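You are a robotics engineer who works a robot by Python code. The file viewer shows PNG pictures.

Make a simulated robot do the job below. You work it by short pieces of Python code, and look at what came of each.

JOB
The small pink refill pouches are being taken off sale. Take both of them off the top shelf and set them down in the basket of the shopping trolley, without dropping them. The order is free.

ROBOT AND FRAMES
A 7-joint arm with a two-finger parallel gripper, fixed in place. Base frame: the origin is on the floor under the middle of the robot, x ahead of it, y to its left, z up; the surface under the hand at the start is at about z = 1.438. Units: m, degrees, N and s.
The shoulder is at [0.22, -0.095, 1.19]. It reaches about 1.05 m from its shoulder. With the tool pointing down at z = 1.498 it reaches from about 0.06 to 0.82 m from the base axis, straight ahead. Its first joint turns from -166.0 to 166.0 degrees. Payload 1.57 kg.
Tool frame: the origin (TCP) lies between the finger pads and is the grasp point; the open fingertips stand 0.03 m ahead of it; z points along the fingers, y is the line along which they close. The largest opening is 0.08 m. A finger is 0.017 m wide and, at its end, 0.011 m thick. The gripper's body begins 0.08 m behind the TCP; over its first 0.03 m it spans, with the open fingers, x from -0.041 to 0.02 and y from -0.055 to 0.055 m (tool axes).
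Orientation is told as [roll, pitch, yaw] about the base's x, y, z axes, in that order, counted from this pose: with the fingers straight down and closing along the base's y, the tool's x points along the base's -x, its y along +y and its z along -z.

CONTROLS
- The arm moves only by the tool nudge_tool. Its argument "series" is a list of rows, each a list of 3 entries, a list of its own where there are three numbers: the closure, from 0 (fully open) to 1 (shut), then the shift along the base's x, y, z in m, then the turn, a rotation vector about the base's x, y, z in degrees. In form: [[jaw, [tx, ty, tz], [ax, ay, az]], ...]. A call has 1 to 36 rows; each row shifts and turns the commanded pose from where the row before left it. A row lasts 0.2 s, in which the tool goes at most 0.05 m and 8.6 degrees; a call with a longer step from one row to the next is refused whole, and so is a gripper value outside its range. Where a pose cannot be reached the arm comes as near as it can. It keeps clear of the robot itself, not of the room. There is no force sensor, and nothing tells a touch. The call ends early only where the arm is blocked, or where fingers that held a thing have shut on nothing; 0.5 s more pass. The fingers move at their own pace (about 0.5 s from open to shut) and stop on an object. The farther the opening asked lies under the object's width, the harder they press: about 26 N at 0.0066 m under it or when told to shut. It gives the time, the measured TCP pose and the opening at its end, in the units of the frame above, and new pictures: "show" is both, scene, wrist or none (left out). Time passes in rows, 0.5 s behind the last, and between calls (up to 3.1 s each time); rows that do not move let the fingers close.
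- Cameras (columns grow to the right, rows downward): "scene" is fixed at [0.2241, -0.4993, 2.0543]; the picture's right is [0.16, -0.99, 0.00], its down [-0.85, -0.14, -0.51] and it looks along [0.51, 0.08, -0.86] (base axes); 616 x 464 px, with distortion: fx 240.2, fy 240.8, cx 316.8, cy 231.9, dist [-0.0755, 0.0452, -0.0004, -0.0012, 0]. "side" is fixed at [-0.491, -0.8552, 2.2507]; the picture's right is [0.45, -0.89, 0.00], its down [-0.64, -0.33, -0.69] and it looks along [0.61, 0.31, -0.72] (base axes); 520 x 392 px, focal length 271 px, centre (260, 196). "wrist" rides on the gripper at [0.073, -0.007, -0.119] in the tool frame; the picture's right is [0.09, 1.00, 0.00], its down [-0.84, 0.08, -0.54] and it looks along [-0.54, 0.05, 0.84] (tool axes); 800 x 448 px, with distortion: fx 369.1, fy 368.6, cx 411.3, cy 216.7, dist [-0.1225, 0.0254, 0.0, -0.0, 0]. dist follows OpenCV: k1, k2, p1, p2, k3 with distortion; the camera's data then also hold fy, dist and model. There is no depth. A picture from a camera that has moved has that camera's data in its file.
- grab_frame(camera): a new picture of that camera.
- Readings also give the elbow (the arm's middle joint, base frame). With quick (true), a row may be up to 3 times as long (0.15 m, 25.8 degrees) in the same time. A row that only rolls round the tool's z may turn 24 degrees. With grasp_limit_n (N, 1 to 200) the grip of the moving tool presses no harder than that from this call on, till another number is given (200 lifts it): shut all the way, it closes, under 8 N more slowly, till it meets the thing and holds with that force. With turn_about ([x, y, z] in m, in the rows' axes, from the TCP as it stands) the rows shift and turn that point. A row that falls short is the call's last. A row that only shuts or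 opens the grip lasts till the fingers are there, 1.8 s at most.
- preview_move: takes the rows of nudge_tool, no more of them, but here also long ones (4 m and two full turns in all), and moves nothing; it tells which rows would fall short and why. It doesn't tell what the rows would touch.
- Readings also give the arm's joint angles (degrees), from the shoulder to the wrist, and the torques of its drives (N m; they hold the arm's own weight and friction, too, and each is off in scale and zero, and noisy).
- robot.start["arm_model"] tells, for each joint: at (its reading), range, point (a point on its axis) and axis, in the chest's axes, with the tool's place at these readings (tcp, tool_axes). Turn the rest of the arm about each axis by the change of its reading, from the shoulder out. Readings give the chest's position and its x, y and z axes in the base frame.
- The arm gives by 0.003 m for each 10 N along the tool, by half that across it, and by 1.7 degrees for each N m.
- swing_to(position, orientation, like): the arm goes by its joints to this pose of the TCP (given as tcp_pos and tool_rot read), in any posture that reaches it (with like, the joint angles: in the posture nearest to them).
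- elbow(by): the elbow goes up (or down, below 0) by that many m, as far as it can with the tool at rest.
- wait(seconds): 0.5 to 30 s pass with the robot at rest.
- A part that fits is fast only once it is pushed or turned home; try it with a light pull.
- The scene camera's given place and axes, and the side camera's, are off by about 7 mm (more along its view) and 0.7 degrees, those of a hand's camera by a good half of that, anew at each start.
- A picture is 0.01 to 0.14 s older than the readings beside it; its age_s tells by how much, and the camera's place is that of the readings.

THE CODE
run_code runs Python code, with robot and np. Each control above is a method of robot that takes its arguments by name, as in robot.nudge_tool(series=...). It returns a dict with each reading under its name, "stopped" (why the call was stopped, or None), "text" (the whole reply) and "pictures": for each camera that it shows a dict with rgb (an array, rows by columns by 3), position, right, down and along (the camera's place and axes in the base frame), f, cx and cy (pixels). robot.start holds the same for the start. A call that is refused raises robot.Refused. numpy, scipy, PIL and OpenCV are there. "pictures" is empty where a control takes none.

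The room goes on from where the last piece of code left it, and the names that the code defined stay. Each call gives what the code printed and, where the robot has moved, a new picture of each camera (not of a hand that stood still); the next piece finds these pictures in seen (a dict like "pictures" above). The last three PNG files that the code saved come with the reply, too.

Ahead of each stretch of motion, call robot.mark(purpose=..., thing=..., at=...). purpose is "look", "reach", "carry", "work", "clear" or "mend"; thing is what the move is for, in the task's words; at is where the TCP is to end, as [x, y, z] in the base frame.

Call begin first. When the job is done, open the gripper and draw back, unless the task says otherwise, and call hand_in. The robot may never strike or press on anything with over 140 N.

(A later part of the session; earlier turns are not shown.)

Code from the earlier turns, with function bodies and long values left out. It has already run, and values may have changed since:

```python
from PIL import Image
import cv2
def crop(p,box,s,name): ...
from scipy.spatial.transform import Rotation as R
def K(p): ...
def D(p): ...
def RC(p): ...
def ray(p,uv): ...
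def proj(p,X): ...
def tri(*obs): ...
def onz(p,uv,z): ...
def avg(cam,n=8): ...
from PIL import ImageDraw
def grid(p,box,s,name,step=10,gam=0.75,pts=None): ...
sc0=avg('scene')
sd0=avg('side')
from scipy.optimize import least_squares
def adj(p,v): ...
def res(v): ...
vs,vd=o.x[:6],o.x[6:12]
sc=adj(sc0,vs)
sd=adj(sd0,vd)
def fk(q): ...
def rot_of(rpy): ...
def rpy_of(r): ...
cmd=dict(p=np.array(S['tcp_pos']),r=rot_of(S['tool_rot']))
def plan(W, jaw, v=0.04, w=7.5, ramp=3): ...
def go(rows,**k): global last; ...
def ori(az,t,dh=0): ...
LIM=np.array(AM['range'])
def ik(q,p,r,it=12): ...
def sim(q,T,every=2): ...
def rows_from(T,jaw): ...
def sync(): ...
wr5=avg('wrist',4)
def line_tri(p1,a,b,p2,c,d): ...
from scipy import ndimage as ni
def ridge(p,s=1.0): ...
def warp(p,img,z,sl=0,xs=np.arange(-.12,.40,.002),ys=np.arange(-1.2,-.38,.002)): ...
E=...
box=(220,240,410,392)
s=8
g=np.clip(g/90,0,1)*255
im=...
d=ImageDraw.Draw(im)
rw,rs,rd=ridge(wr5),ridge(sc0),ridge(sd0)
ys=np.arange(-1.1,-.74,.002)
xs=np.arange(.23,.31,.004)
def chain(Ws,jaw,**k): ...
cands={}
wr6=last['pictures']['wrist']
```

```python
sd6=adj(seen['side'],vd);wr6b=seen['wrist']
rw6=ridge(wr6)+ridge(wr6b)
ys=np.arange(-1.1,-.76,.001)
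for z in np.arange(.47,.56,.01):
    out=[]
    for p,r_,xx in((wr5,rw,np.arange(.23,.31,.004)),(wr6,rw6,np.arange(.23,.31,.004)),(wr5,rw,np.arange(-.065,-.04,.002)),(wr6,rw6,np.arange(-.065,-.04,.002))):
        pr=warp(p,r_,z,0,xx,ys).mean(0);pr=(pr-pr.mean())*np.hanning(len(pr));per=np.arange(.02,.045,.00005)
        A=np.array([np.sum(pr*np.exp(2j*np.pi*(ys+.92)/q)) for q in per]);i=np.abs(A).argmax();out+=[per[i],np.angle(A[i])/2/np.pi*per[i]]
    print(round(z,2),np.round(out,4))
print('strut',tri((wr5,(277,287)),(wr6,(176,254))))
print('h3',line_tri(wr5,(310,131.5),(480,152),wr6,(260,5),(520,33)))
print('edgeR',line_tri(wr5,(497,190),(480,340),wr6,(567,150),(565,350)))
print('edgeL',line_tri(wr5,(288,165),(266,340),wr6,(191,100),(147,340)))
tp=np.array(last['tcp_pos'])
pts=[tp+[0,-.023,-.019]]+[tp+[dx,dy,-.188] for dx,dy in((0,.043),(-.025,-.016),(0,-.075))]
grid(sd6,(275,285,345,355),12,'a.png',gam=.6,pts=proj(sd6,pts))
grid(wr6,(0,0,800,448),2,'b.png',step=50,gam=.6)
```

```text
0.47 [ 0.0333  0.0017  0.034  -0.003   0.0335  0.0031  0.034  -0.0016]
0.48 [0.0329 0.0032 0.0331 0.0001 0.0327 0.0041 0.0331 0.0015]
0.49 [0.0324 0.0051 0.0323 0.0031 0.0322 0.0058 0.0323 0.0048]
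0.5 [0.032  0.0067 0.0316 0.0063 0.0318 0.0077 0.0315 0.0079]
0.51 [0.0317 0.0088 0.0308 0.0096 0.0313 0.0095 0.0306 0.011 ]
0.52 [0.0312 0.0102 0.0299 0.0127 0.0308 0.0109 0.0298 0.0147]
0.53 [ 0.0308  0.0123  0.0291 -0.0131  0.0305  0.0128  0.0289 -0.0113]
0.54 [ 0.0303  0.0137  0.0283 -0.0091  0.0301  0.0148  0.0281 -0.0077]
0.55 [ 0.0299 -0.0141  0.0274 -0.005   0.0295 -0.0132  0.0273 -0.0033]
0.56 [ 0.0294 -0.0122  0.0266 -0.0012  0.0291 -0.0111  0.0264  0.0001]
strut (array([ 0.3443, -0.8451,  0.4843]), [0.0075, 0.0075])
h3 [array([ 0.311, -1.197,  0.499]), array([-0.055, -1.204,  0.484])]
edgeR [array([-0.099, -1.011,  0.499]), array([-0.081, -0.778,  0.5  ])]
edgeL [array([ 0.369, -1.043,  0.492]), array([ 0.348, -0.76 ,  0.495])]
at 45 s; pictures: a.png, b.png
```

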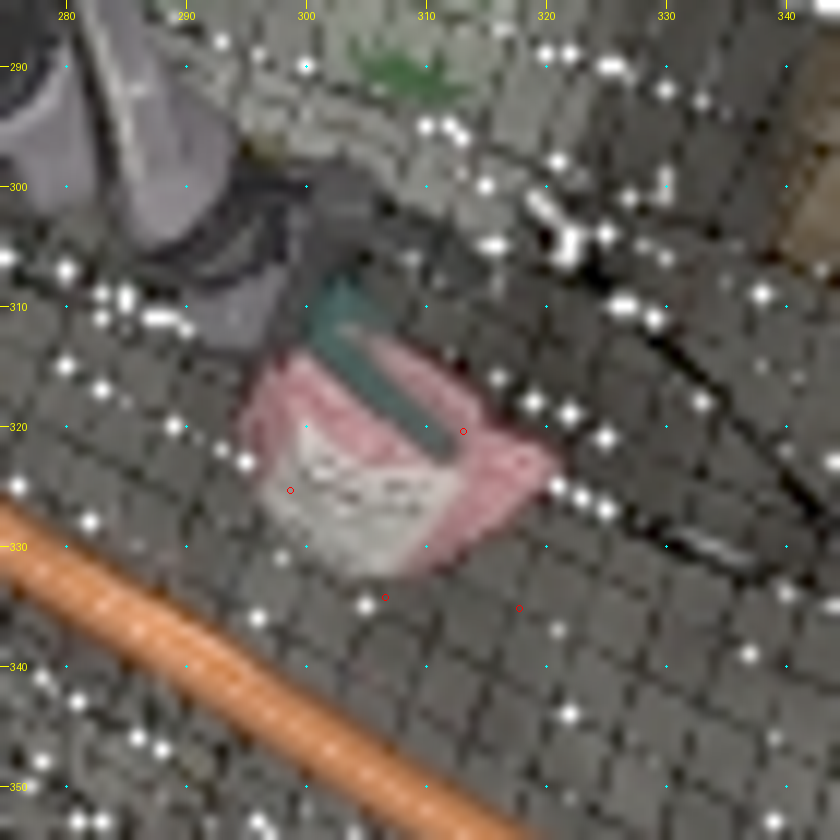

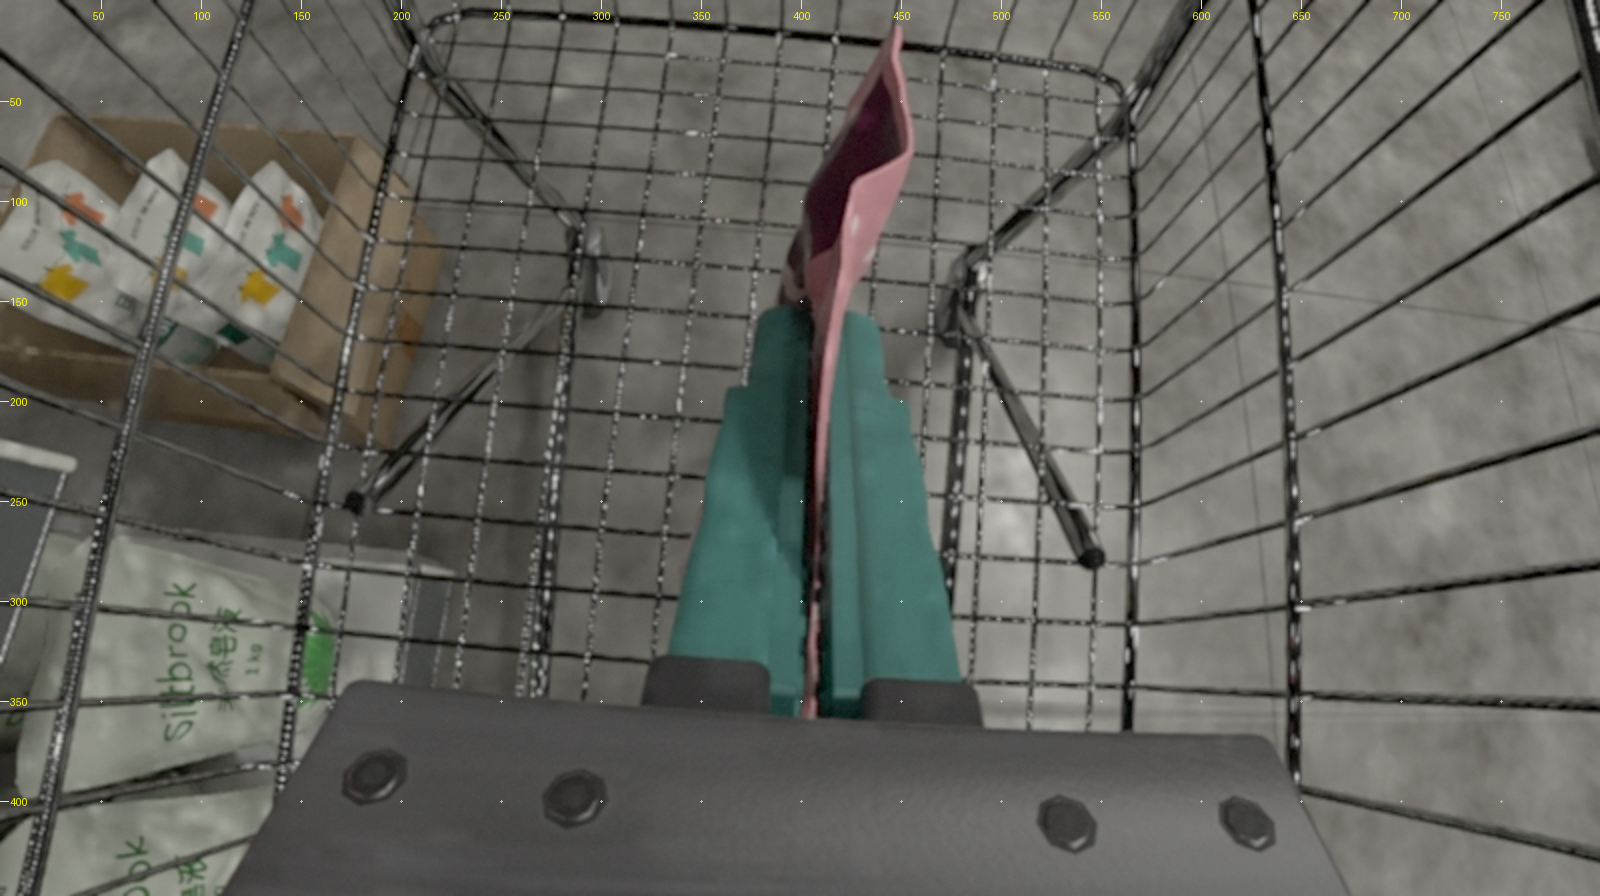

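```python
q=np.array(last['joint angles']);off=np.array(last['tcp_pos'])-fk(q)[0];print(off,fk(q)[2][5])
def ikb(q,p,r,m=.3):
    lo=LIM[:,0]+m;hi=LIM[:,1]-m;q=np.clip(q,lo+1e-3,hi-1e-3)
    def f(x):
        a,M,_=fk(x);return np.r_[(a+off-p)*1000,(r*R.from_matrix(M).inv()).as_rotvec()*1000,(x-q)*.01]
    o=least_squares(f,q,bounds=(lo,hi));return o.x,o.fun[:3]
for t in(35,30,25):
    for y in(-.74,-.77,-.80):
        x,e=ikb(q,np.array([.1,y,.66]),ori(-90,t));print(t,y,x.round(0),(fk(x)[0]+off).round(3))
```

```text
[-0.00048986 -0.00302649 -0.00263237] [ 0.10059855 -0.66124315  0.89325541]
35 -0.74 [ -50.  -84. -147.   97.   29.  -33.  124.] [ 0.101 -0.736  0.694]
35 -0.77 [ -52.  -84. -147.   92.   33.  -30.  120.] [ 0.102 -0.763  0.698]
35 -0.8 [ -54.  -84. -147.   88.   37.  -27.  115.] [ 0.102 -0.789  0.704]
30 -0.74 [ -51.  -84. -147.   94.   41.  -29.  112.] [ 0.101 -0.736  0.686]
30 -0.77 [ -54.  -84. -147.   90.   47.  -26.  106.] [ 0.102 -0.763  0.691]
30 -0.8 [ -56.  -84. -147.   85.   54.  -24.   99.] [ 0.102 -0.788  0.698]
25 -0.74 [ -53.  -84. -147.   91.   57.  -27.   97.] [ 0.101 -0.736  0.68 ]
25 -0.77 [ -55.  -84. -147.   87.   65.  -25.   89.] [ 0.102 -0.763  0.687]
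25 -0.8 [ -57.  -84. -147.   82.   74.  -24.   80.] [ 0.102 -0.788  0.695]
at 45 s; pictures: none, as the robot has not moved
```

```python
for t in(38,35,32,28):
    for x_,y in((.08,-.70),(.06,-.66),(.06,-.62),(.2,-.70),(.2,-.66)):
        x,e=ikb(q,np.array([x_,y,.66]),ori(-90,t));pp=fk(x);print(t,y,x.round(0),(pp[0]+off).round(3),pp[2][5].round(3),pp[2][3].round(3))
```

```text
38 -0.7 [ -45.  -84. -147.  103.   20.  -39.  131.] [ 0.08  -0.7    0.699] [ 0.081 -0.559  0.88 ] [-0.076 -0.417  1.204]
38 -0.66 [ -39.  -84. -147.  108.   16.  -41.  131.] [ 0.059 -0.662  0.7  ] [ 0.06  -0.522  0.88 ] [-0.105 -0.387  1.204]
38 -0.62 [ -35.  -84. -147.  113.   15.  -44.  131.] [ 0.058 -0.626  0.703] [ 0.058 -0.486  0.884] [-0.124 -0.365  1.204]
38 -0.7 [ -58.  -84. -147.  106.   29.  -50.  140.] [ 0.2   -0.702  0.699] [ 0.2   -0.561  0.88 ] [ 0.006 -0.476  1.204]
38 -0.66 [ -56.  -84. -147.  112.   28.  -55.  143.] [ 0.2   -0.665  0.702] [ 0.2   -0.525  0.883] [-0.008 -0.467  1.204]
35 -0.7 [ -45.  -84. -147.  102.   25.  -36.  126.] [ 0.08  -0.699  0.692] [ 0.081 -0.568  0.88 ] [-0.071 -0.42   1.204]
35 -0.66 [ -40.  -84. -147.  106.   21.  -38.  126.] [ 0.059 -0.661  0.692] [ 0.06 -0.53  0.88] [-0.101 -0.392  1.204]
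35 -0.62 [ -36.  -84. -147.  112.   19.  -42.  127.] [ 0.058 -0.624  0.695] [ 0.059 -0.493  0.883] [-0.119 -0.37   1.204]
35 -0.7 [ -58.  -84. -147.  105.   33.  -47.  136.] [ 0.2   -0.701  0.692] [ 0.2   -0.569  0.88 ] [ 0.01  -0.478  1.204]
35 -0.66 [ -56.  -84. -147.  110.   31.  -52.  139.] [ 0.2   -0.664  0.694] [ 0.2   -0.533  0.882] [-0.005 -0.469  1.204]
32 -0.7 [ -46.  -84. -147.  100.   31.  -33.  120.] [ 0.08  -0.699  0.686] [ 0.081 -0.577  0.88 ] [-0.067 -0.424  1.204]
32 -0.66 [ -41.  -84. -147.  105.   26.  -36.  121.] [ 0.06  -0.661  0.686] [ 0.06  -0.539  0.88 ] [-0.096 -0.396  1.204]
32 -0.62 [ -37.  -84. -147.  111.   24.  -40.  123.] [ 0.059 -0.623  0.688] [ 0.059 -0.501  0.882] [-0.115 -0.375  1.204]
32 -0.7 [ -59.  -84. -147.  103.   37.  -44.  131.] [ 0.2   -0.7    0.686] [ 0.2   -0.578  0.88 ] [ 0.013 -0.48   1.204]
32 -0.66 [ -57.  -84. -147.  109.   35.  -49.  135.] [ 0.2   -0.662  0.687] [ 0.2   -0.541  0.881] [-0.002 -0.471  1.204]
28 -0.7 [ -47.  -84. -147.   98.   40.  -30.  110.] [ 0.08  -0.698  0.679] [ 0.081 -0.59   0.881] [-0.06  -0.43   1.204]
28 -0.66 [ -42.  -84. -147.  103.   35.  -33.  113.] [ 0.06  -0.66   0.678] [ 0.061 -0.552  0.88 ] [-0.09  -0.403  1.204]
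28 -0.62 [ -38.  -84. -147.  109.   31.  -37.  116.] [ 0.059 -0.622  0.679] [ 0.06  -0.513  0.881] [-0.109 -0.382  1.204]
28 -0.7 [ -60.  -84. -147.  101.   44.  -40.  124.] [ 0.2   -0.699  0.678] [ 0.201 -0.591  0.88 ] [ 0.018 -0.482  1.204]
28 -0.66 [ -57.  -84. -147.  107.   40.  -45.  129.] [ 0.2   -0.661  0.679] [ 0.2   -0.553  0.88 ] [ 0.003 -0.474  1.204]
at 45 s; pictures: none, as the robot has not moved
```

```python
sync()
robot.mark(purpose='carry',thing='left small pink refill pouch',at=[.06,-.70,.685])
rows,T=plan([[*cmd['p'],-90,50,0],[.075,-.75,.738,-90,39,0],[.061,-.705,.72,-90,33,0],[.06,-.70,.702,-90,32,0]],1.,v=.022,w=4,ramp=3)
go(rows,show='both')
wr7=last['pictures']['wrist'];sc7=adj(last['pictures']['scene'],vs);sd7=adj(robot.grab_frame(camera='side')['pictures']['side'],vd)
tp=np.array(last['tcp_pos']);tip=tp+.03*rot_of(last['tool_rot']).as_matrix()[:,2]
pts=[tip]+[[tip[0]+dx,tip[1]+dy,.497] for dx,dy in((0,.06),(-.025,0),(0,-.06))]
c=proj(sd7,tp)[0].astype(int);grid(sd7,(c[0]-35,c[1]-35,c[0]+35,c[1]+35),12,'a.png',gam=.6,pts=proj(sd7,pts))
c=proj(sc7,tp)[0].astype(int);grid(sc7,(c[0]-45,c[1]-45,c[0]+45,c[1]+35),10,'b.png',gam=.6,pts=proj(sc7,pts))
```

```text
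time_s: 48.8
tcp_pos: [0.0613, -0.6994, 0.7029]
tool_rot: [0.0, 31.7, 90.1]
width: 0.0019
joint angles: [-44.9, -81.3, -147.4, 100.3, 30.1, -30.3, 118.7]
joint torques: [-0.17, 31.38, 8.74, -1.57, -0.28, -0.26, 0.06]
elbow: [-0.0733, -0.4209, 1.221]
joints allow a turn about the tool's z of: [60.0, -290.0]
chest position: [0.22, -0.0028, 1.1895]
chest axes: [[1.0, 0.0, -0.0003], [0.0, 1.0, 0.002], [0.0003, -0.002, 1.0]]
cmd [ 0.06  -0.7    0.702] [ 0. 32. 90.]
at 50 s; pictures: scene, wrist, side, a.png, b.png
```

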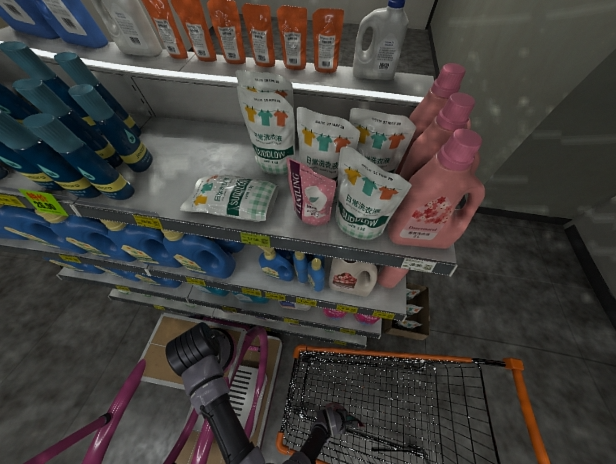

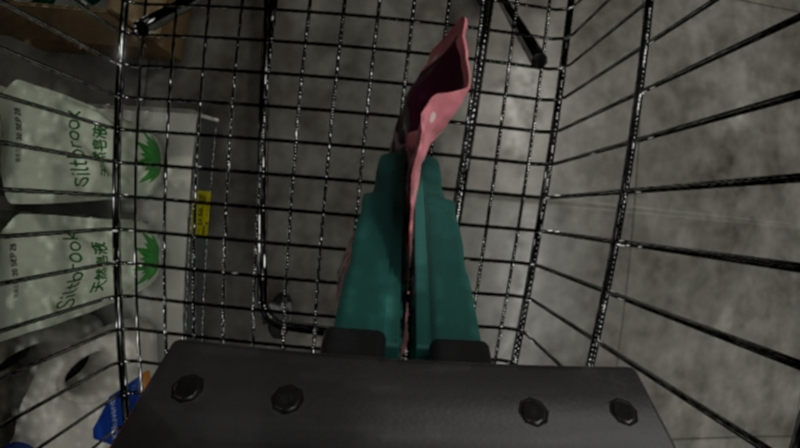

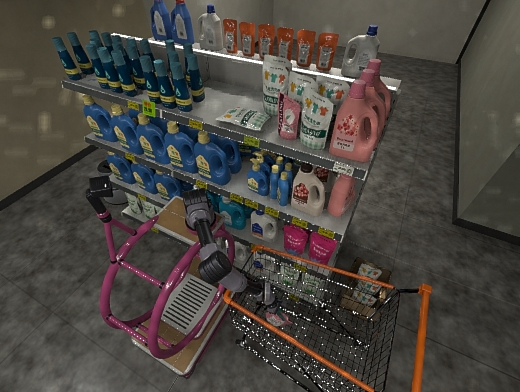

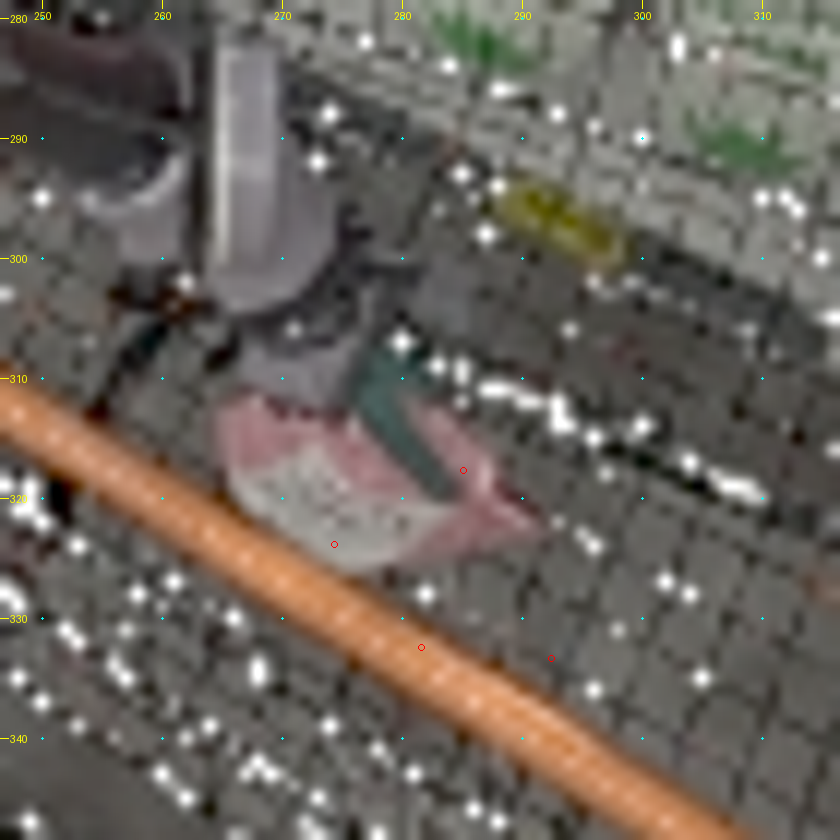

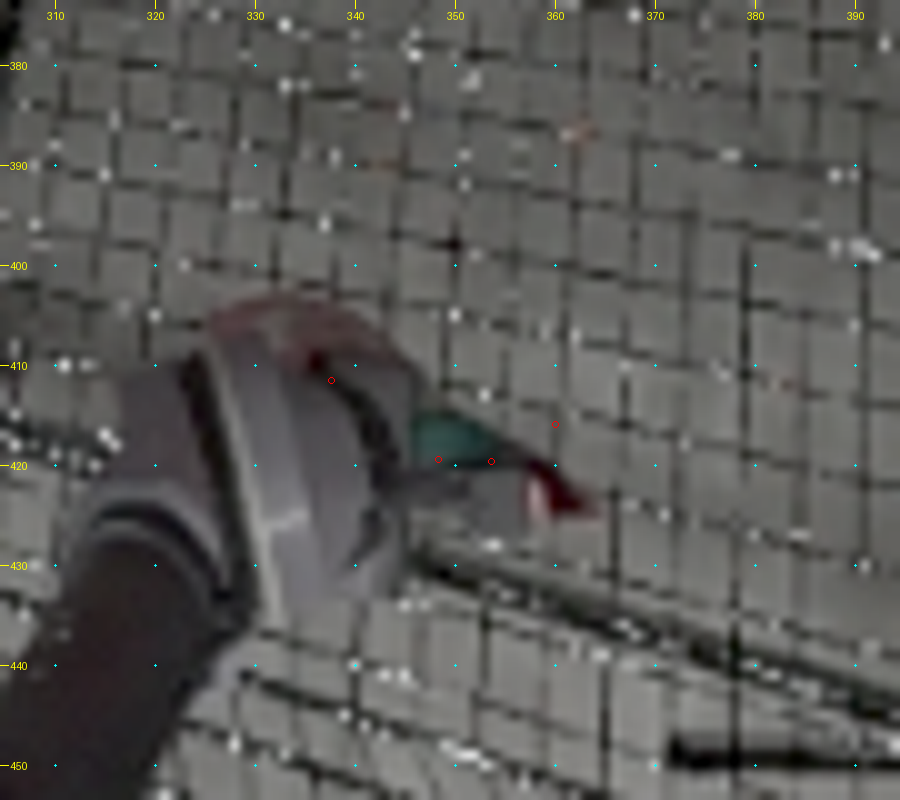

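```python
sync()
robot.mark(purpose='carry',thing='left small pink refill pouch',at=[.065,-.665,.68])
rows,T=plan([[*cmd['p'],-90,31.7,0],[.062,-.694,.684,-90,30,0],[.066,-.665,.679,-90,29.5,0]],1.,v=.009,w=3,ramp=1)
go(rows,show='both')
def peek():
    global wr7,sc7,sd7
    wr7=last['pictures']['wrist'];sc7=adj(last['pictures']['scene'],vs);sd7=adj(robot.grab_frame(camera='side')['pictures']['side'],vd)
    tp=np.array(last['tcp_pos']);tip=tp+.03*rot_of(last['tool_rot']).as_matrix()[:,2]
    pts=[tip]+[[tip[0]+dx,tip[1]+dy,.497] for dx,dy in((0,.06),(-.025,0),(0,-.06))]
    c=proj(sd7,tp)[0].astype(int);grid(sd7,(c[0]-35,c[1]-35,c[0]+35,c[1]+35),12,'a.png',gam=.6,pts=proj(sd7,pts))
    c=proj(sc7,tp)[0].astype(int);grid(sc7,(c[0]-45,c[1]-45,c[0]+45,c[1]+35),10,'b.png',gam=.6,pts=proj(sc7,pts))
peek()
```

```text
time_s: 52.3
tcp_pos: [0.0605, -0.6941, 0.6856]
tool_rot: [-0.2, 30.3, 90.0]
width: 0.002
joint angles: [-44.2, -83.6, -146.6, 99.1, 33.2, -30.4, 114.3]
joint torques: [-0.4, 29.9, 7.64, -0.83, 0.0, 0.02, -0.01]
elbow: [-0.0766, -0.415, 1.2044]
out of reach, approached as far as the arm can: row 4 (row 4: joint 2, 3 at its end (1 is at the shoulder); short by 0.009 m and 0.0 degrees)
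joints allow a turn about the tool's z of: [60.0, -280.0]
chest position: [0.22, -0.0028, 1.1895]
chest axes: [[1.0, 0.0, -0.0003], [0.0, 1.0, 0.0019], [0.0003, -0.0019, 1.0]]
cmd [ 0.066 -0.665  0.679] [-0.  29.5 90. ]
at 52 s; pictures: scene, wrist, side, a.png, b.png
```

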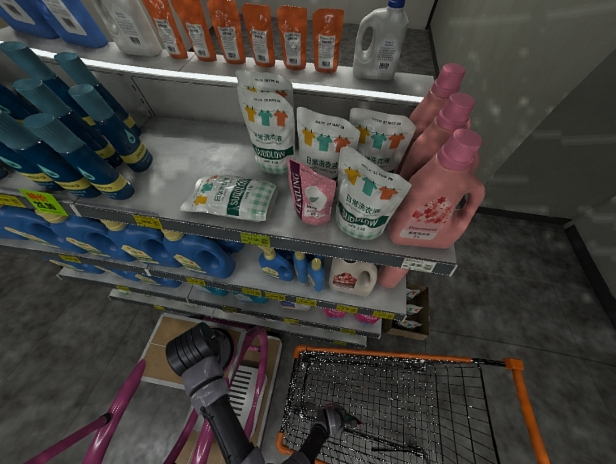

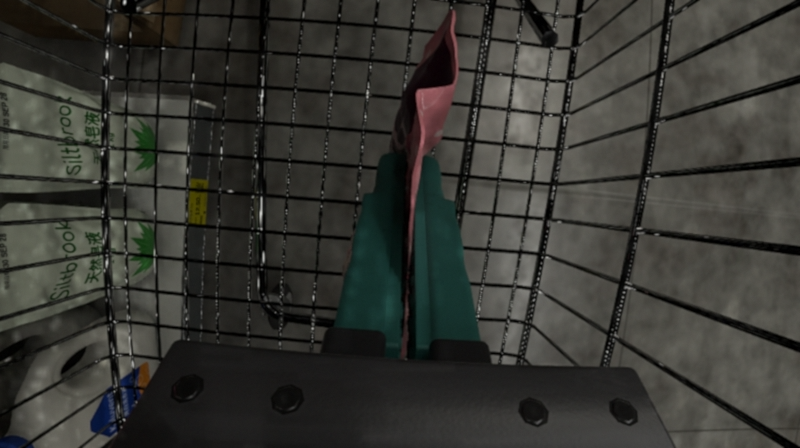

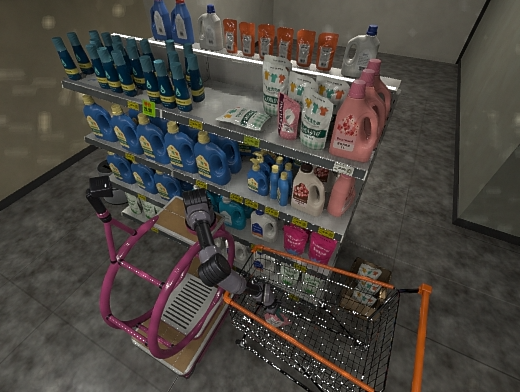

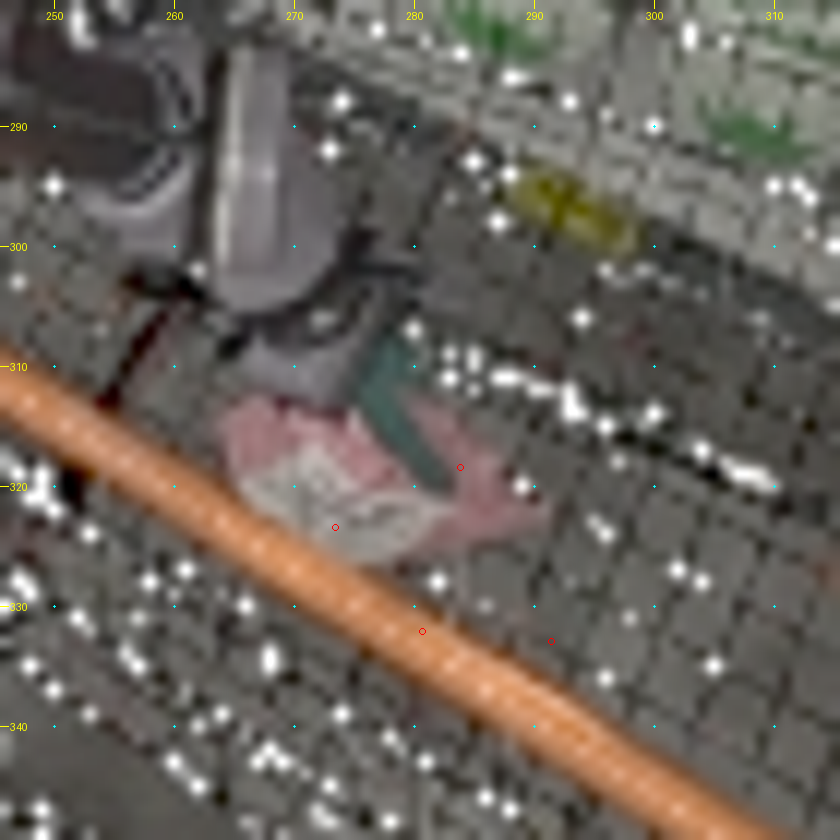

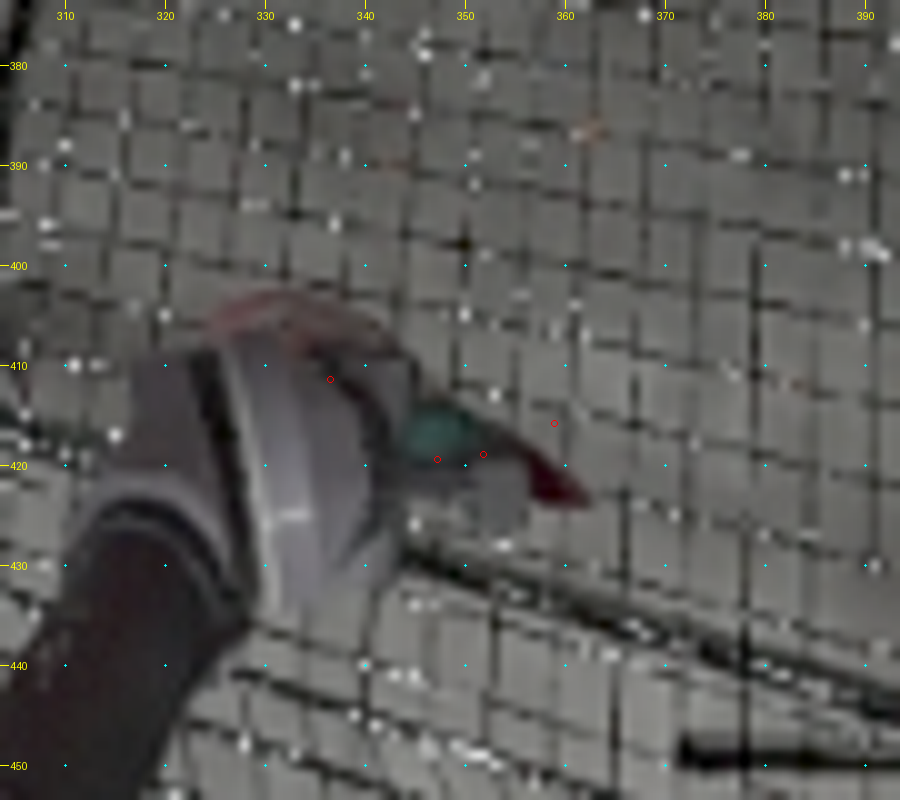

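```python
sync()
rows,T=plan([[*cmd['p'],-90,30.3,0],[.066,-.655,.684,-90,28,0]],1.,v=.012,w=3,ramp=1)
go(rows,show='both');peek()
```

```text
time_s: 54.3
tcp_pos: [0.0663, -0.654, 0.6832]
tool_rot: [0.0, 28.0, 89.7]
width: 0.002
joint angles: [-42.2, -83.0, -146.8, 104.5, 34.1, -33.8, 115.0]
joint torques: [0.08, 28.26, 7.86, 0.25, -0.07, -0.04, 0.11]
elbow: [-0.0887, -0.4043, 1.2063]
joints allow a turn about the tool's z of: [60.0, -280.0]
chest position: [0.22, -0.0027, 1.1895]
chest axes: [[1.0, 0.0, -0.0003], [0.0, 1.0, 0.0018], [0.0003, -0.0018, 1.0]]
cmd [ 0.066 -0.655  0.684] [ 0. 28. 90.]
at 56 s; pictures: scene, wrist, side, a.png, b.png
```

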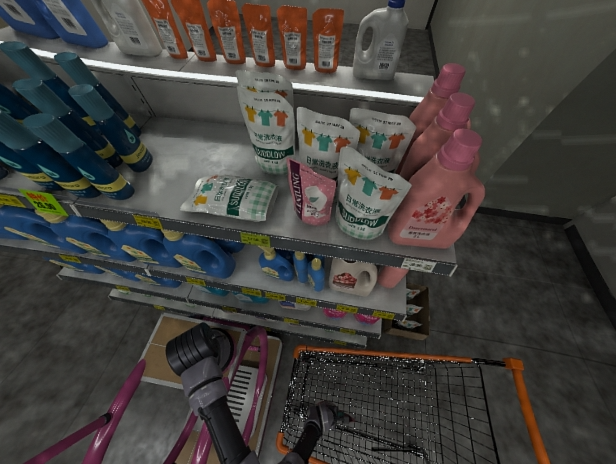

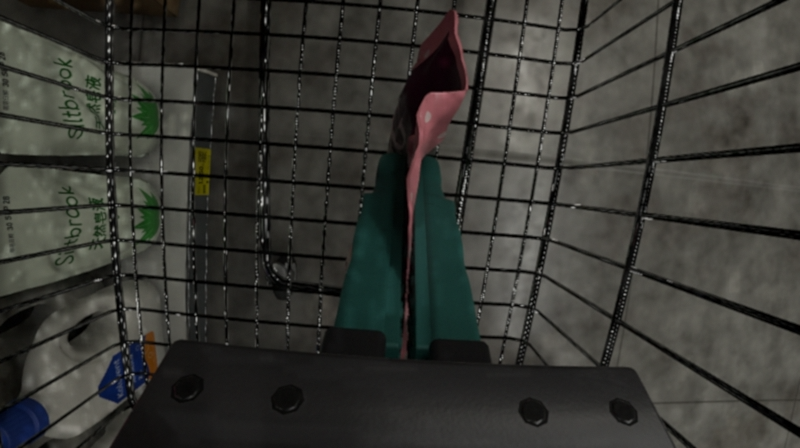

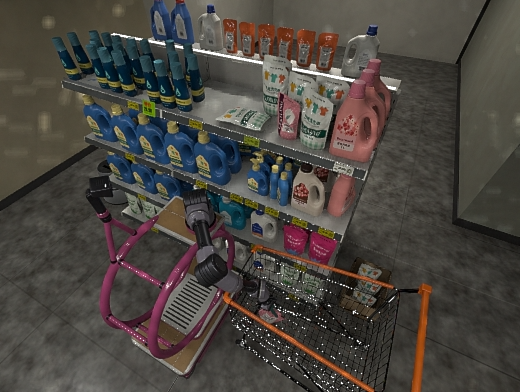

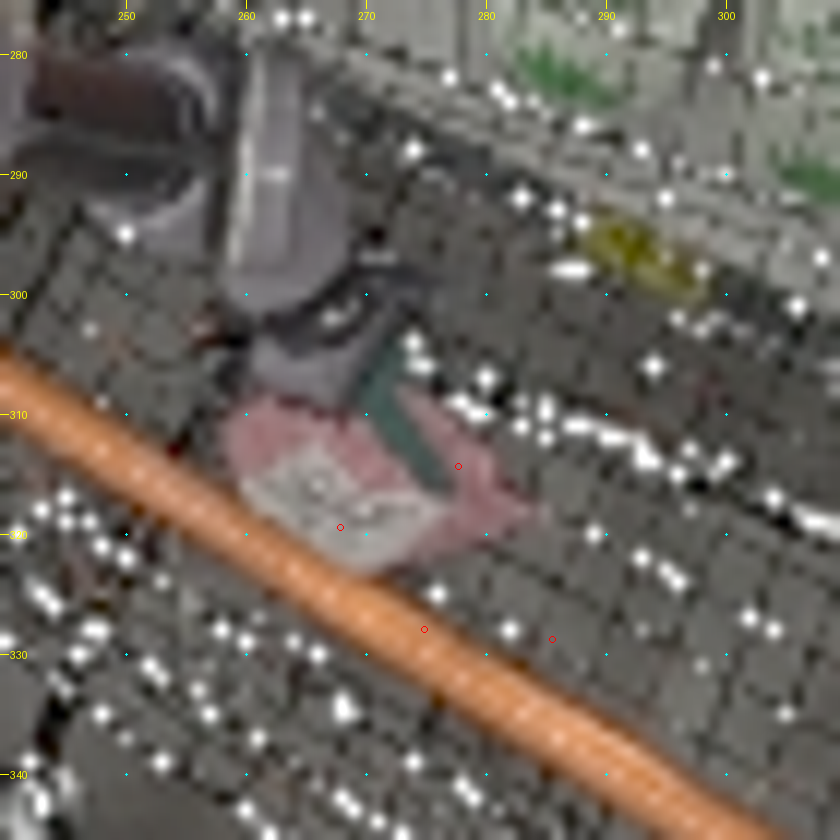

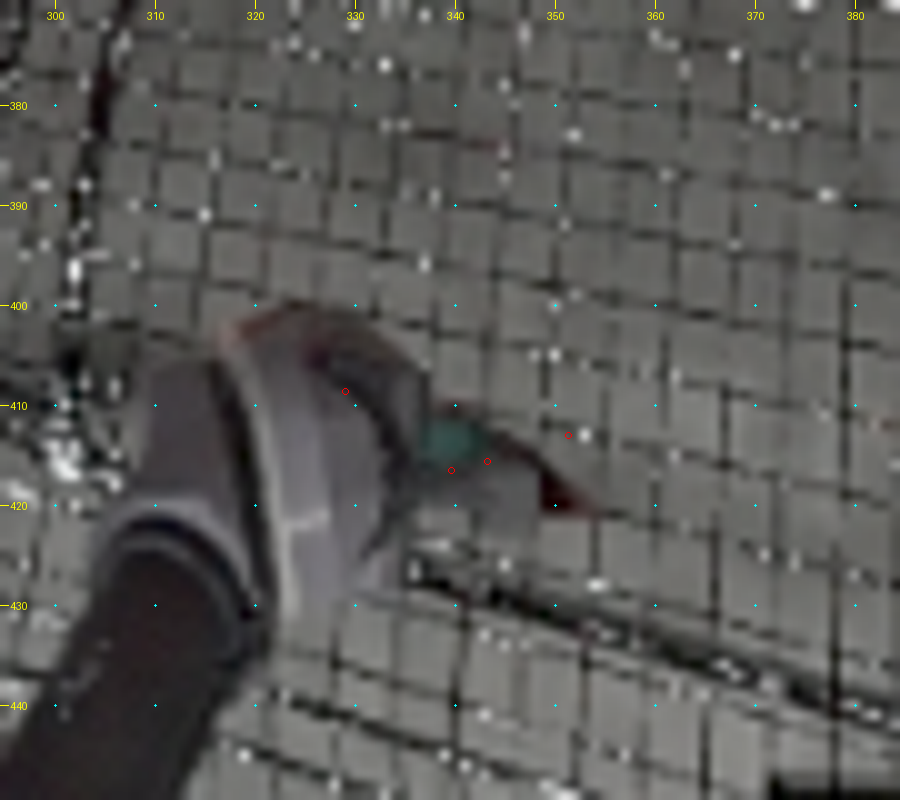

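```python
sync()
robot.mark(purpose='clear',thing='left small pink refill pouch',at=[.066,-.62,.85])
go([[.82,[0,0,0],[0,0,0]],[.82,[0,0,0],[0,0,0]],[.72,[0,0,0],[0,0,0]],[.6,[0,0,0],[0,0,0]]],show='both');peek()
```

```text
time_s: 58.2
tcp_pos: [0.0663, -0.6536, 0.683]
tool_rot: [0.3, 27.6, 89.9]
width: 0.0323
joint angles: [-42.5, -82.9, -147.1, 104.4, 34.6, -33.7, 114.8]
joint torques: [-0.1, 27.82, 7.28, -0.29, -0.1, 0.02, 0.01]
elbow: [-0.0868, -0.4043, 1.2117]
joints allow a turn about the tool's z of: [60.0, -280.0]
chest position: [0.22, -0.0026, 1.1896]
chest axes: [[1.0, 0.0, -0.0003], [0.0, 1.0, 0.0017], [0.0003, -0.0017, 1.0]]
cmd [ 0.0663 -0.654   0.6832] [ 0.  28.  89.7]
at 59 s; pictures: scene, wrist, side, a.png, b.png
```

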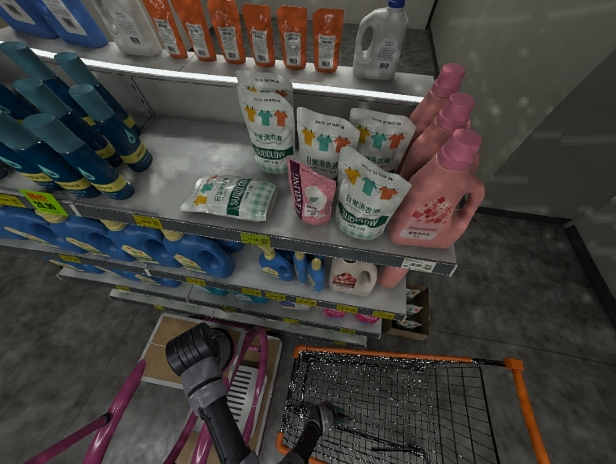

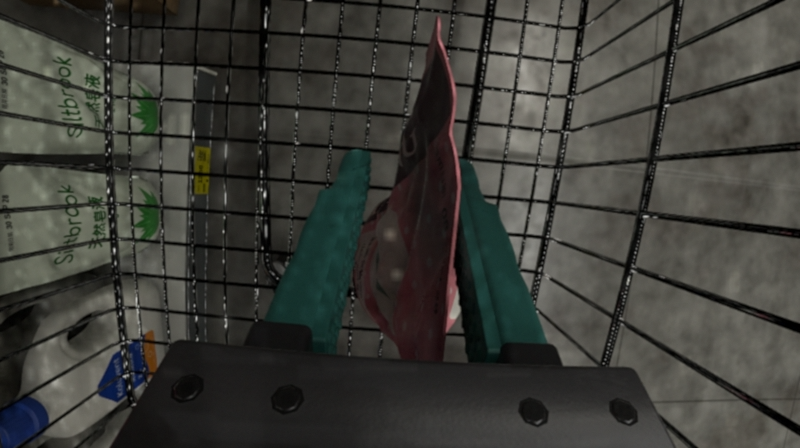

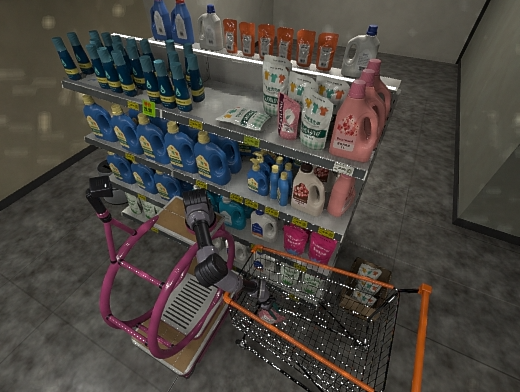

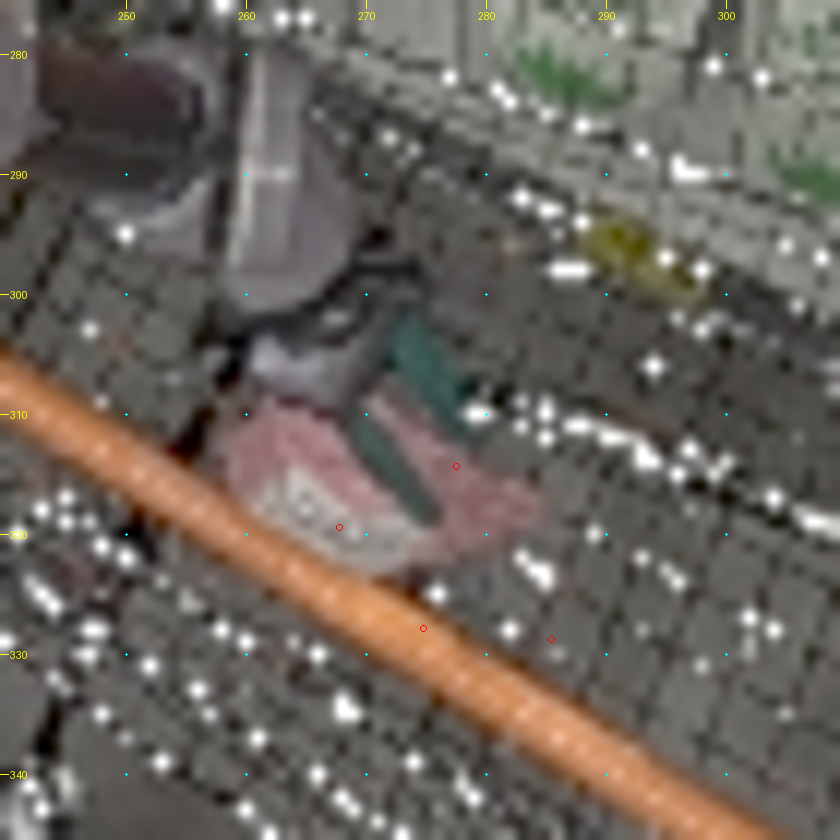

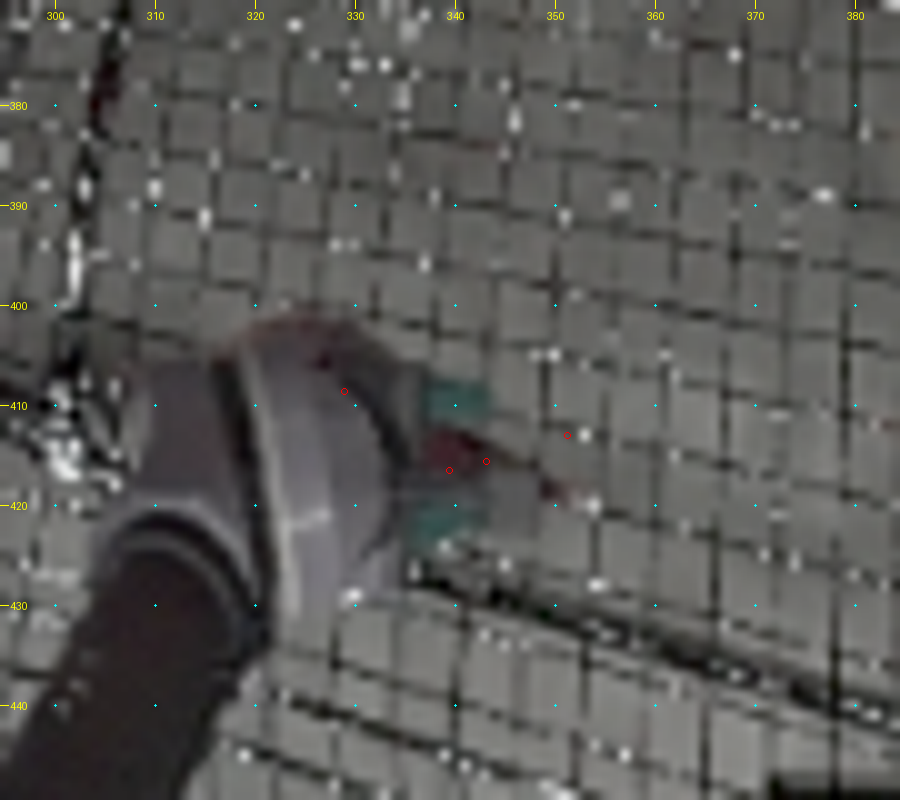

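```python
sync()
go([[j,[0,0.002,0.002],[0,0,0]] for j in(.48,.36,.24,.12,0.)],show='both');peek()
```

```text
time_s: 60.4
tcp_pos: [0.0658, -0.6457, 0.6932]
tool_rot: [0.2, 27.8, 89.9]
width: 0.08
joint angles: [-41.3, -81.8, -146.5, 106.9, 34.5, -35.0, 115.2]
joint torques: [-0.55, 27.2, 7.37, -0.1, -0.09, -0.01, 0.03]
elbow: [-0.0922, -0.3996, 1.2184]
joints allow a turn about the tool's z of: [60.0, -280.0]
chest position: [0.22, -0.0025, 1.1896]
chest axes: [[1.0, 0.0, -0.0003], [0.0, 1.0, 0.0017], [0.0003, -0.0017, 1.0]]
cmd [ 0.0663 -0.6436  0.693 ] [ 0.3 27.6 89.9]
at 60 s; pictures: scene, wrist, side, a.png, b.png
```

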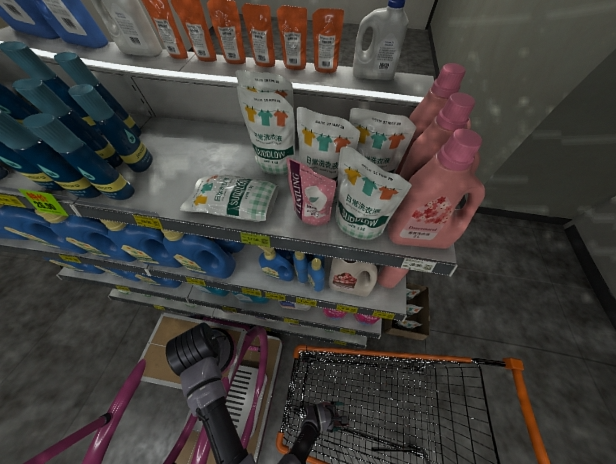

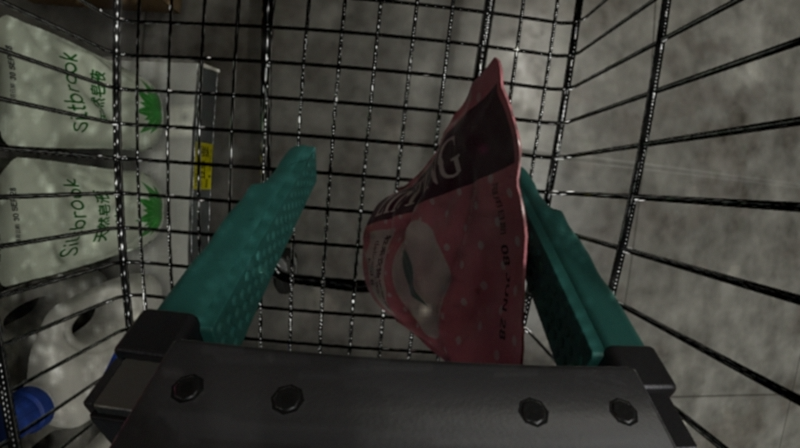

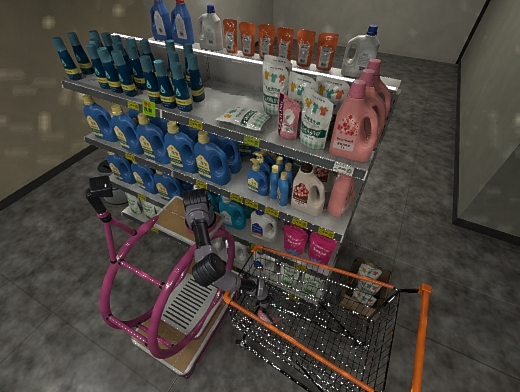

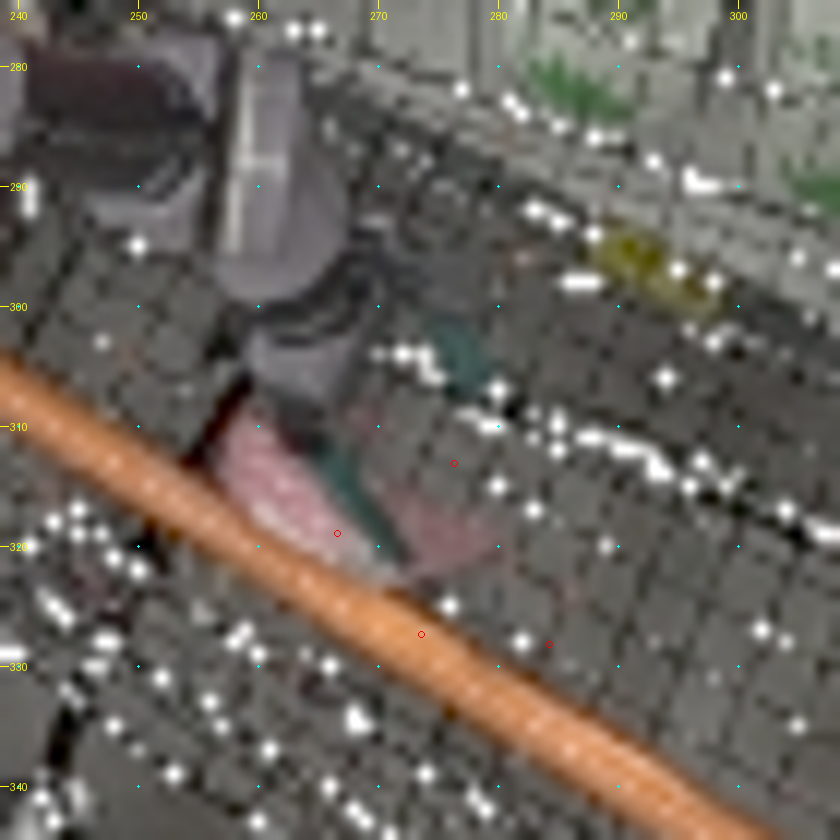

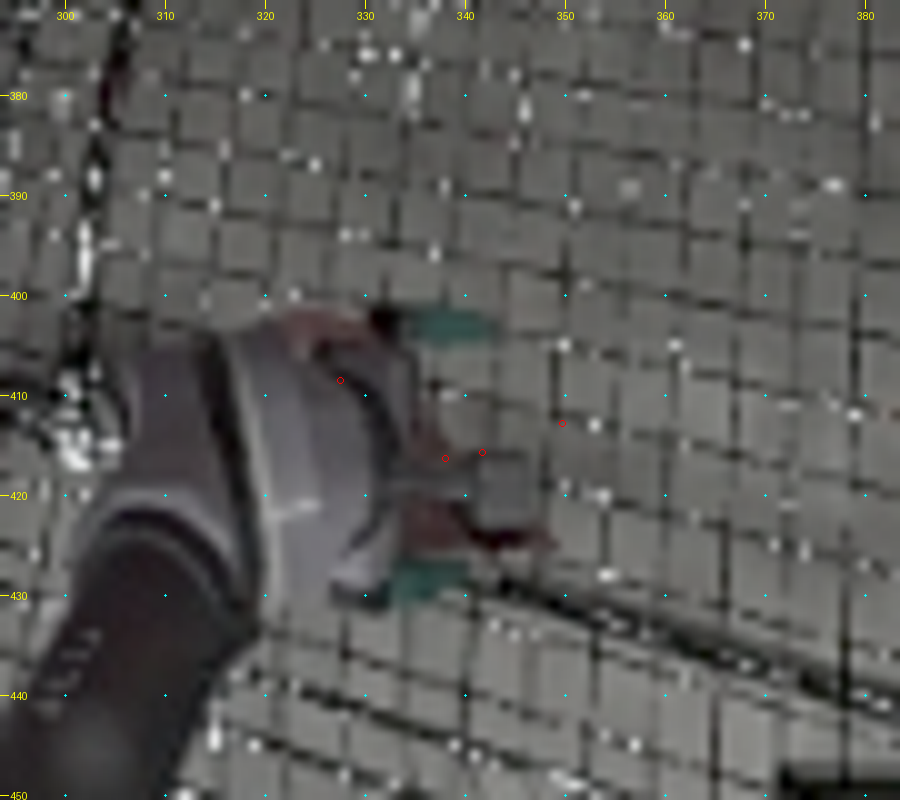

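```python
sync()
def par(r):
    z=r.as_matrix()[:,2];t=np.degrees(np.arccos(-z[2]));h=np.degrees(np.arctan2(z[1],z[0]))
    m=(ori(h,t,0).inv()*r).as_rotvec()[2];dh=np.degrees(m)
    return [h-dh,t,dh]
r_g=R.from_euler('y',13,degrees=True)*ori(-90,28);pg=par(r_g);print(pg,(ori(*pg)*r_g.inv()).magnitude())
gA=np.array([.612,-.425,1.635]);preA=[.634,-.315,1.675,-102,52,0]
Wg=[[*cmd['p'],-90,27.8,0],[.018,-.648,.695,*pg]]
Tg=plan(Wg,0,v=.012,w=3.5,ramp=1)[1]
Wr=[Wg[-1],[.05,-.63,.80,-90,30,-14],[.16,-.65,1.05,-90,38,0],[.36,-.53,1.38,-94,50,0],[.49,-.335,1.63,-100,54,0],preA]
Tr=plan(Wr,0,v=.048,w=8,ramp=2)[1];print(len(Tg),len(Tr))
qa=sim(last['joint angles'],np.vstack([Tg,Tr]),3)
qb=sim(qa,plan([preA,[*gA,-102,45,0]],0)[1],3)
Wc=[[*gA,-102,45,0],[.595,-.415,1.675,-102,45,0],[.47,-.46,1.68,-98,45,0],[.36,-.74,1.52,-92,45,0],[.24,-.86,1.15,-90,45,0],[.20,-.82,.69,-90,45,0]]
qc=sim(qb,plan(Wc,0)[1],3)
```

```text
[np.float64(-86.745634099542), np.float64(30.64772667263585), np.float64(-26.186197995353655)] 3.8081823067227073e-16
5 29
0 [ 0.06  -0.646  0.693] [-90.  28.  -3.] [ -42.  -82. -147.  106.   34.  -36.  115.] 0.0001 el [-0.09 -0.4   1.22] wr [ 0.07 -0.54  0.89]
3 [ 0.024 -0.648  0.695] [-87.  30. -23.] [ -42.  -82. -147.  106.   40.  -45.  111.] 0.0017 el [-0.09 -0.4   1.22] wr [ 0.06 -0.54  0.89]
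6 [ 0.031 -0.637  0.74 ] [-89.  30. -20.] [ -39.  -77. -145.  112.   43.  -47.  111.] 0.0 el [-0.1  -0.39  1.25] wr [ 0.07 -0.53  0.93]
9 [ 0.079 -0.634  0.875] [-90.  31.  -8.] [ -37.  -61. -137.  124.   50.  -41.  112.] 0.0 el [-0.08 -0.36  1.37] wr [ 0.1  -0.52  1.07]
12 [ 0.138 -0.648  1.005] [-90.  36.  -1.] [ -37.  -46. -128.  129.   58.  -34.  113.] 0.0 el [-0.02 -0.32  1.48] wr [ 0.14 -0.52  1.19]
15 [ 0.205 -0.64   1.131] [-90.  41.   0.] [ -38.  -25. -121.  132.   72.  -25.  111.] 0.0001 el [ 0.08 -0.25  1.57] wr [ 0.21 -0.49  1.3 ]
18 [ 0.278 -0.598  1.247] [-92.  46.   0.] [ -41.    3. -122.  132.  126.   -8.   67.] 0.0001 el [ 0.24 -0.12  1.63] wr [ 0.28 -0.44  1.4 ]
21 [ 0.348 -0.541  1.359] [-94.  50.   0.] [ -73.   17. -145.  127.  164.  -26.   48.] 0.001 el [ 0.27 -0.01  1.61] wr [ 0.36 -0.37  1.51]
24 [ 0.4   -0.467  1.47 ] [-96.  52.   0.] [ -92.   24. -147.  116.  164.  -52.   64.] 0.0487 el [0.24 0.05 1.6 ] wr [ 0.44 -0.27  1.6 ]
27 [ 0.443 -0.378  1.574] [-98.  54.   0.] [-109.   24. -147.  101.  164.  -83.   84.] 0.0524 el [0.19 0.05 1.6 ] wr [ 0.49 -0.17  1.7 ]
30 [ 0.541 -0.323  1.654] [-101.   54.    0.] [-123.    6. -138.   76.  164. -123.  116.] 0.0572 el [ 0.23 -0.07  1.63] wr [ 0.58 -0.14  1.79]
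33 [ 0.634 -0.315  1.675] [-102.   52.    0.] [-153.  -12. -147.   52.  164. -155.  141.] 0.0972 el [ 0.34 -0.13  1.61] wr [ 0.67 -0.12  1.82]
0 [ 0.632 -0.324  1.672] [-102.   51.    0.] [-151.  -12. -147.   53.  164. -152.  139.] 0.0912 el [ 0.34 -0.14  1.61] wr [ 0.67 -0.14  1.82]
3 [ 0.618 -0.397  1.645] [-102.   47.    0.] [-131.  -13. -137.   57.  164. -137.  125.] 0.0566 el [ 0.32 -0.17  1.61] wr [ 0.65 -0.24  1.8 ]
5 [ 0.612 -0.425  1.635] [-102.   45.    0.] [-120.  -15. -125.   57.  164. -136.  125.] 0.0419 el [ 0.32 -0.19  1.6 ] wr [ 0.64 -0.27  1.79]
0 [ 0.61  -0.422  1.644] [-102.   45.    0.] [-120.  -16. -122.   55.  164. -141.  127.] 0.0457 el [ 0.32 -0.2   1.6 ] wr [ 0.64 -0.27  1.8 ]
3 [ 0.545 -0.426  1.679] [-101.   45.    0.] [ -97.  -11. -106.   57.  164. -138.  119.] 0.0572 el [ 0.27 -0.18  1.62] wr [ 0.57 -0.27  1.84]
6 [ 0.449 -0.487  1.675] [-97.  45.   0.] [ -53.  -19.  -63.   67.  162. -129.  107.] 0.0001 el [ 0.18 -0.21  1.61] wr [ 0.47 -0.33  1.83]
9 [ 0.41  -0.588  1.633] [-95.  45.   0.] [ -57.  -31.  -65.   70.  147. -124.  100.] 0.0 el [ 0.14 -0.29  1.57] wr [ 0.42 -0.43  1.79]
12 [ 0.383 -0.685  1.572] [-93.  45.   0.] [ -60.  -43.  -67.   72.  133. -118.   94.] 0.0 el [ 0.11 -0.36  1.52] wr [ 0.39 -0.53  1.73]
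15 [ 0.346 -0.759  1.491] [-92.  45.   0.] [ -59.  -54.  -67.   76.  121. -111.   89.] 0.0 el [ 0.07 -0.41  1.46] wr [ 0.35 -0.6   1.65]
18 [ 0.305 -0.808  1.392] [-91.  45.   0.] [ -55.  -65.  -68.   84.  110. -105.   86.] 0.0 el [ 0.03 -0.43  1.39] wr [ 0.31 -0.65  1.55]
21 [ 0.27  -0.842  1.286] [-90.  45.   0.] [-52. -76. -71.  89.  98. -98.  83.] 0.0 el [-0.01 -0.45  1.31] wr [ 0.27 -0.68  1.44]
24 [ 0.244 -0.859  1.173] [-90.  45.   0.] [-49. -84. -77.  93.  87. -90.  81.] 0.0012 el [-0.03 -0.45  1.24] wr [ 0.24 -0.7   1.33]
27 [ 0.227 -0.86   1.057] [-90.  45.   0.] [-46. -84. -92.  97.  77. -73.  84.] 0.0012 el [-0.05 -0.43  1.23] wr [ 0.23 -0.7   1.22]
30 [ 0.214 -0.856  0.941] [-90.  45.   0.] [ -47.  -84. -108.   96.   63.  -58.   92.] 0.0021 el [-0.05 -0.44  1.22] wr [ 0.21 -0.7   1.1 ]
33 [ 0.204 -0.845  0.824] [-90.  45.   0.] [ -53.  -84. -126.   93.   46.  -46.  108.] 0.0106 el [-0.02 -0.46  1.21] wr [ 0.2  -0.69  0.99]
36 [ 0.2   -0.827  0.719] [-90.  45.   0.] [ -62.  -84. -144.   87.   28.  -40.  134.] 0.0406 el [ 0.04 -0.49  1.2 ] wr [ 0.19 -0.68  0.9 ]
38 [ 0.2  -0.82  0.69] [-90.  45.   0.] [ -65.  -84. -147.   85.   23.  -40.  142.] 0.0667 el [ 0.06 -0.5   1.2 ] wr [ 0.2  -0.68  0.89]
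at 60 s; pictures: none, as the robot has not moved
```

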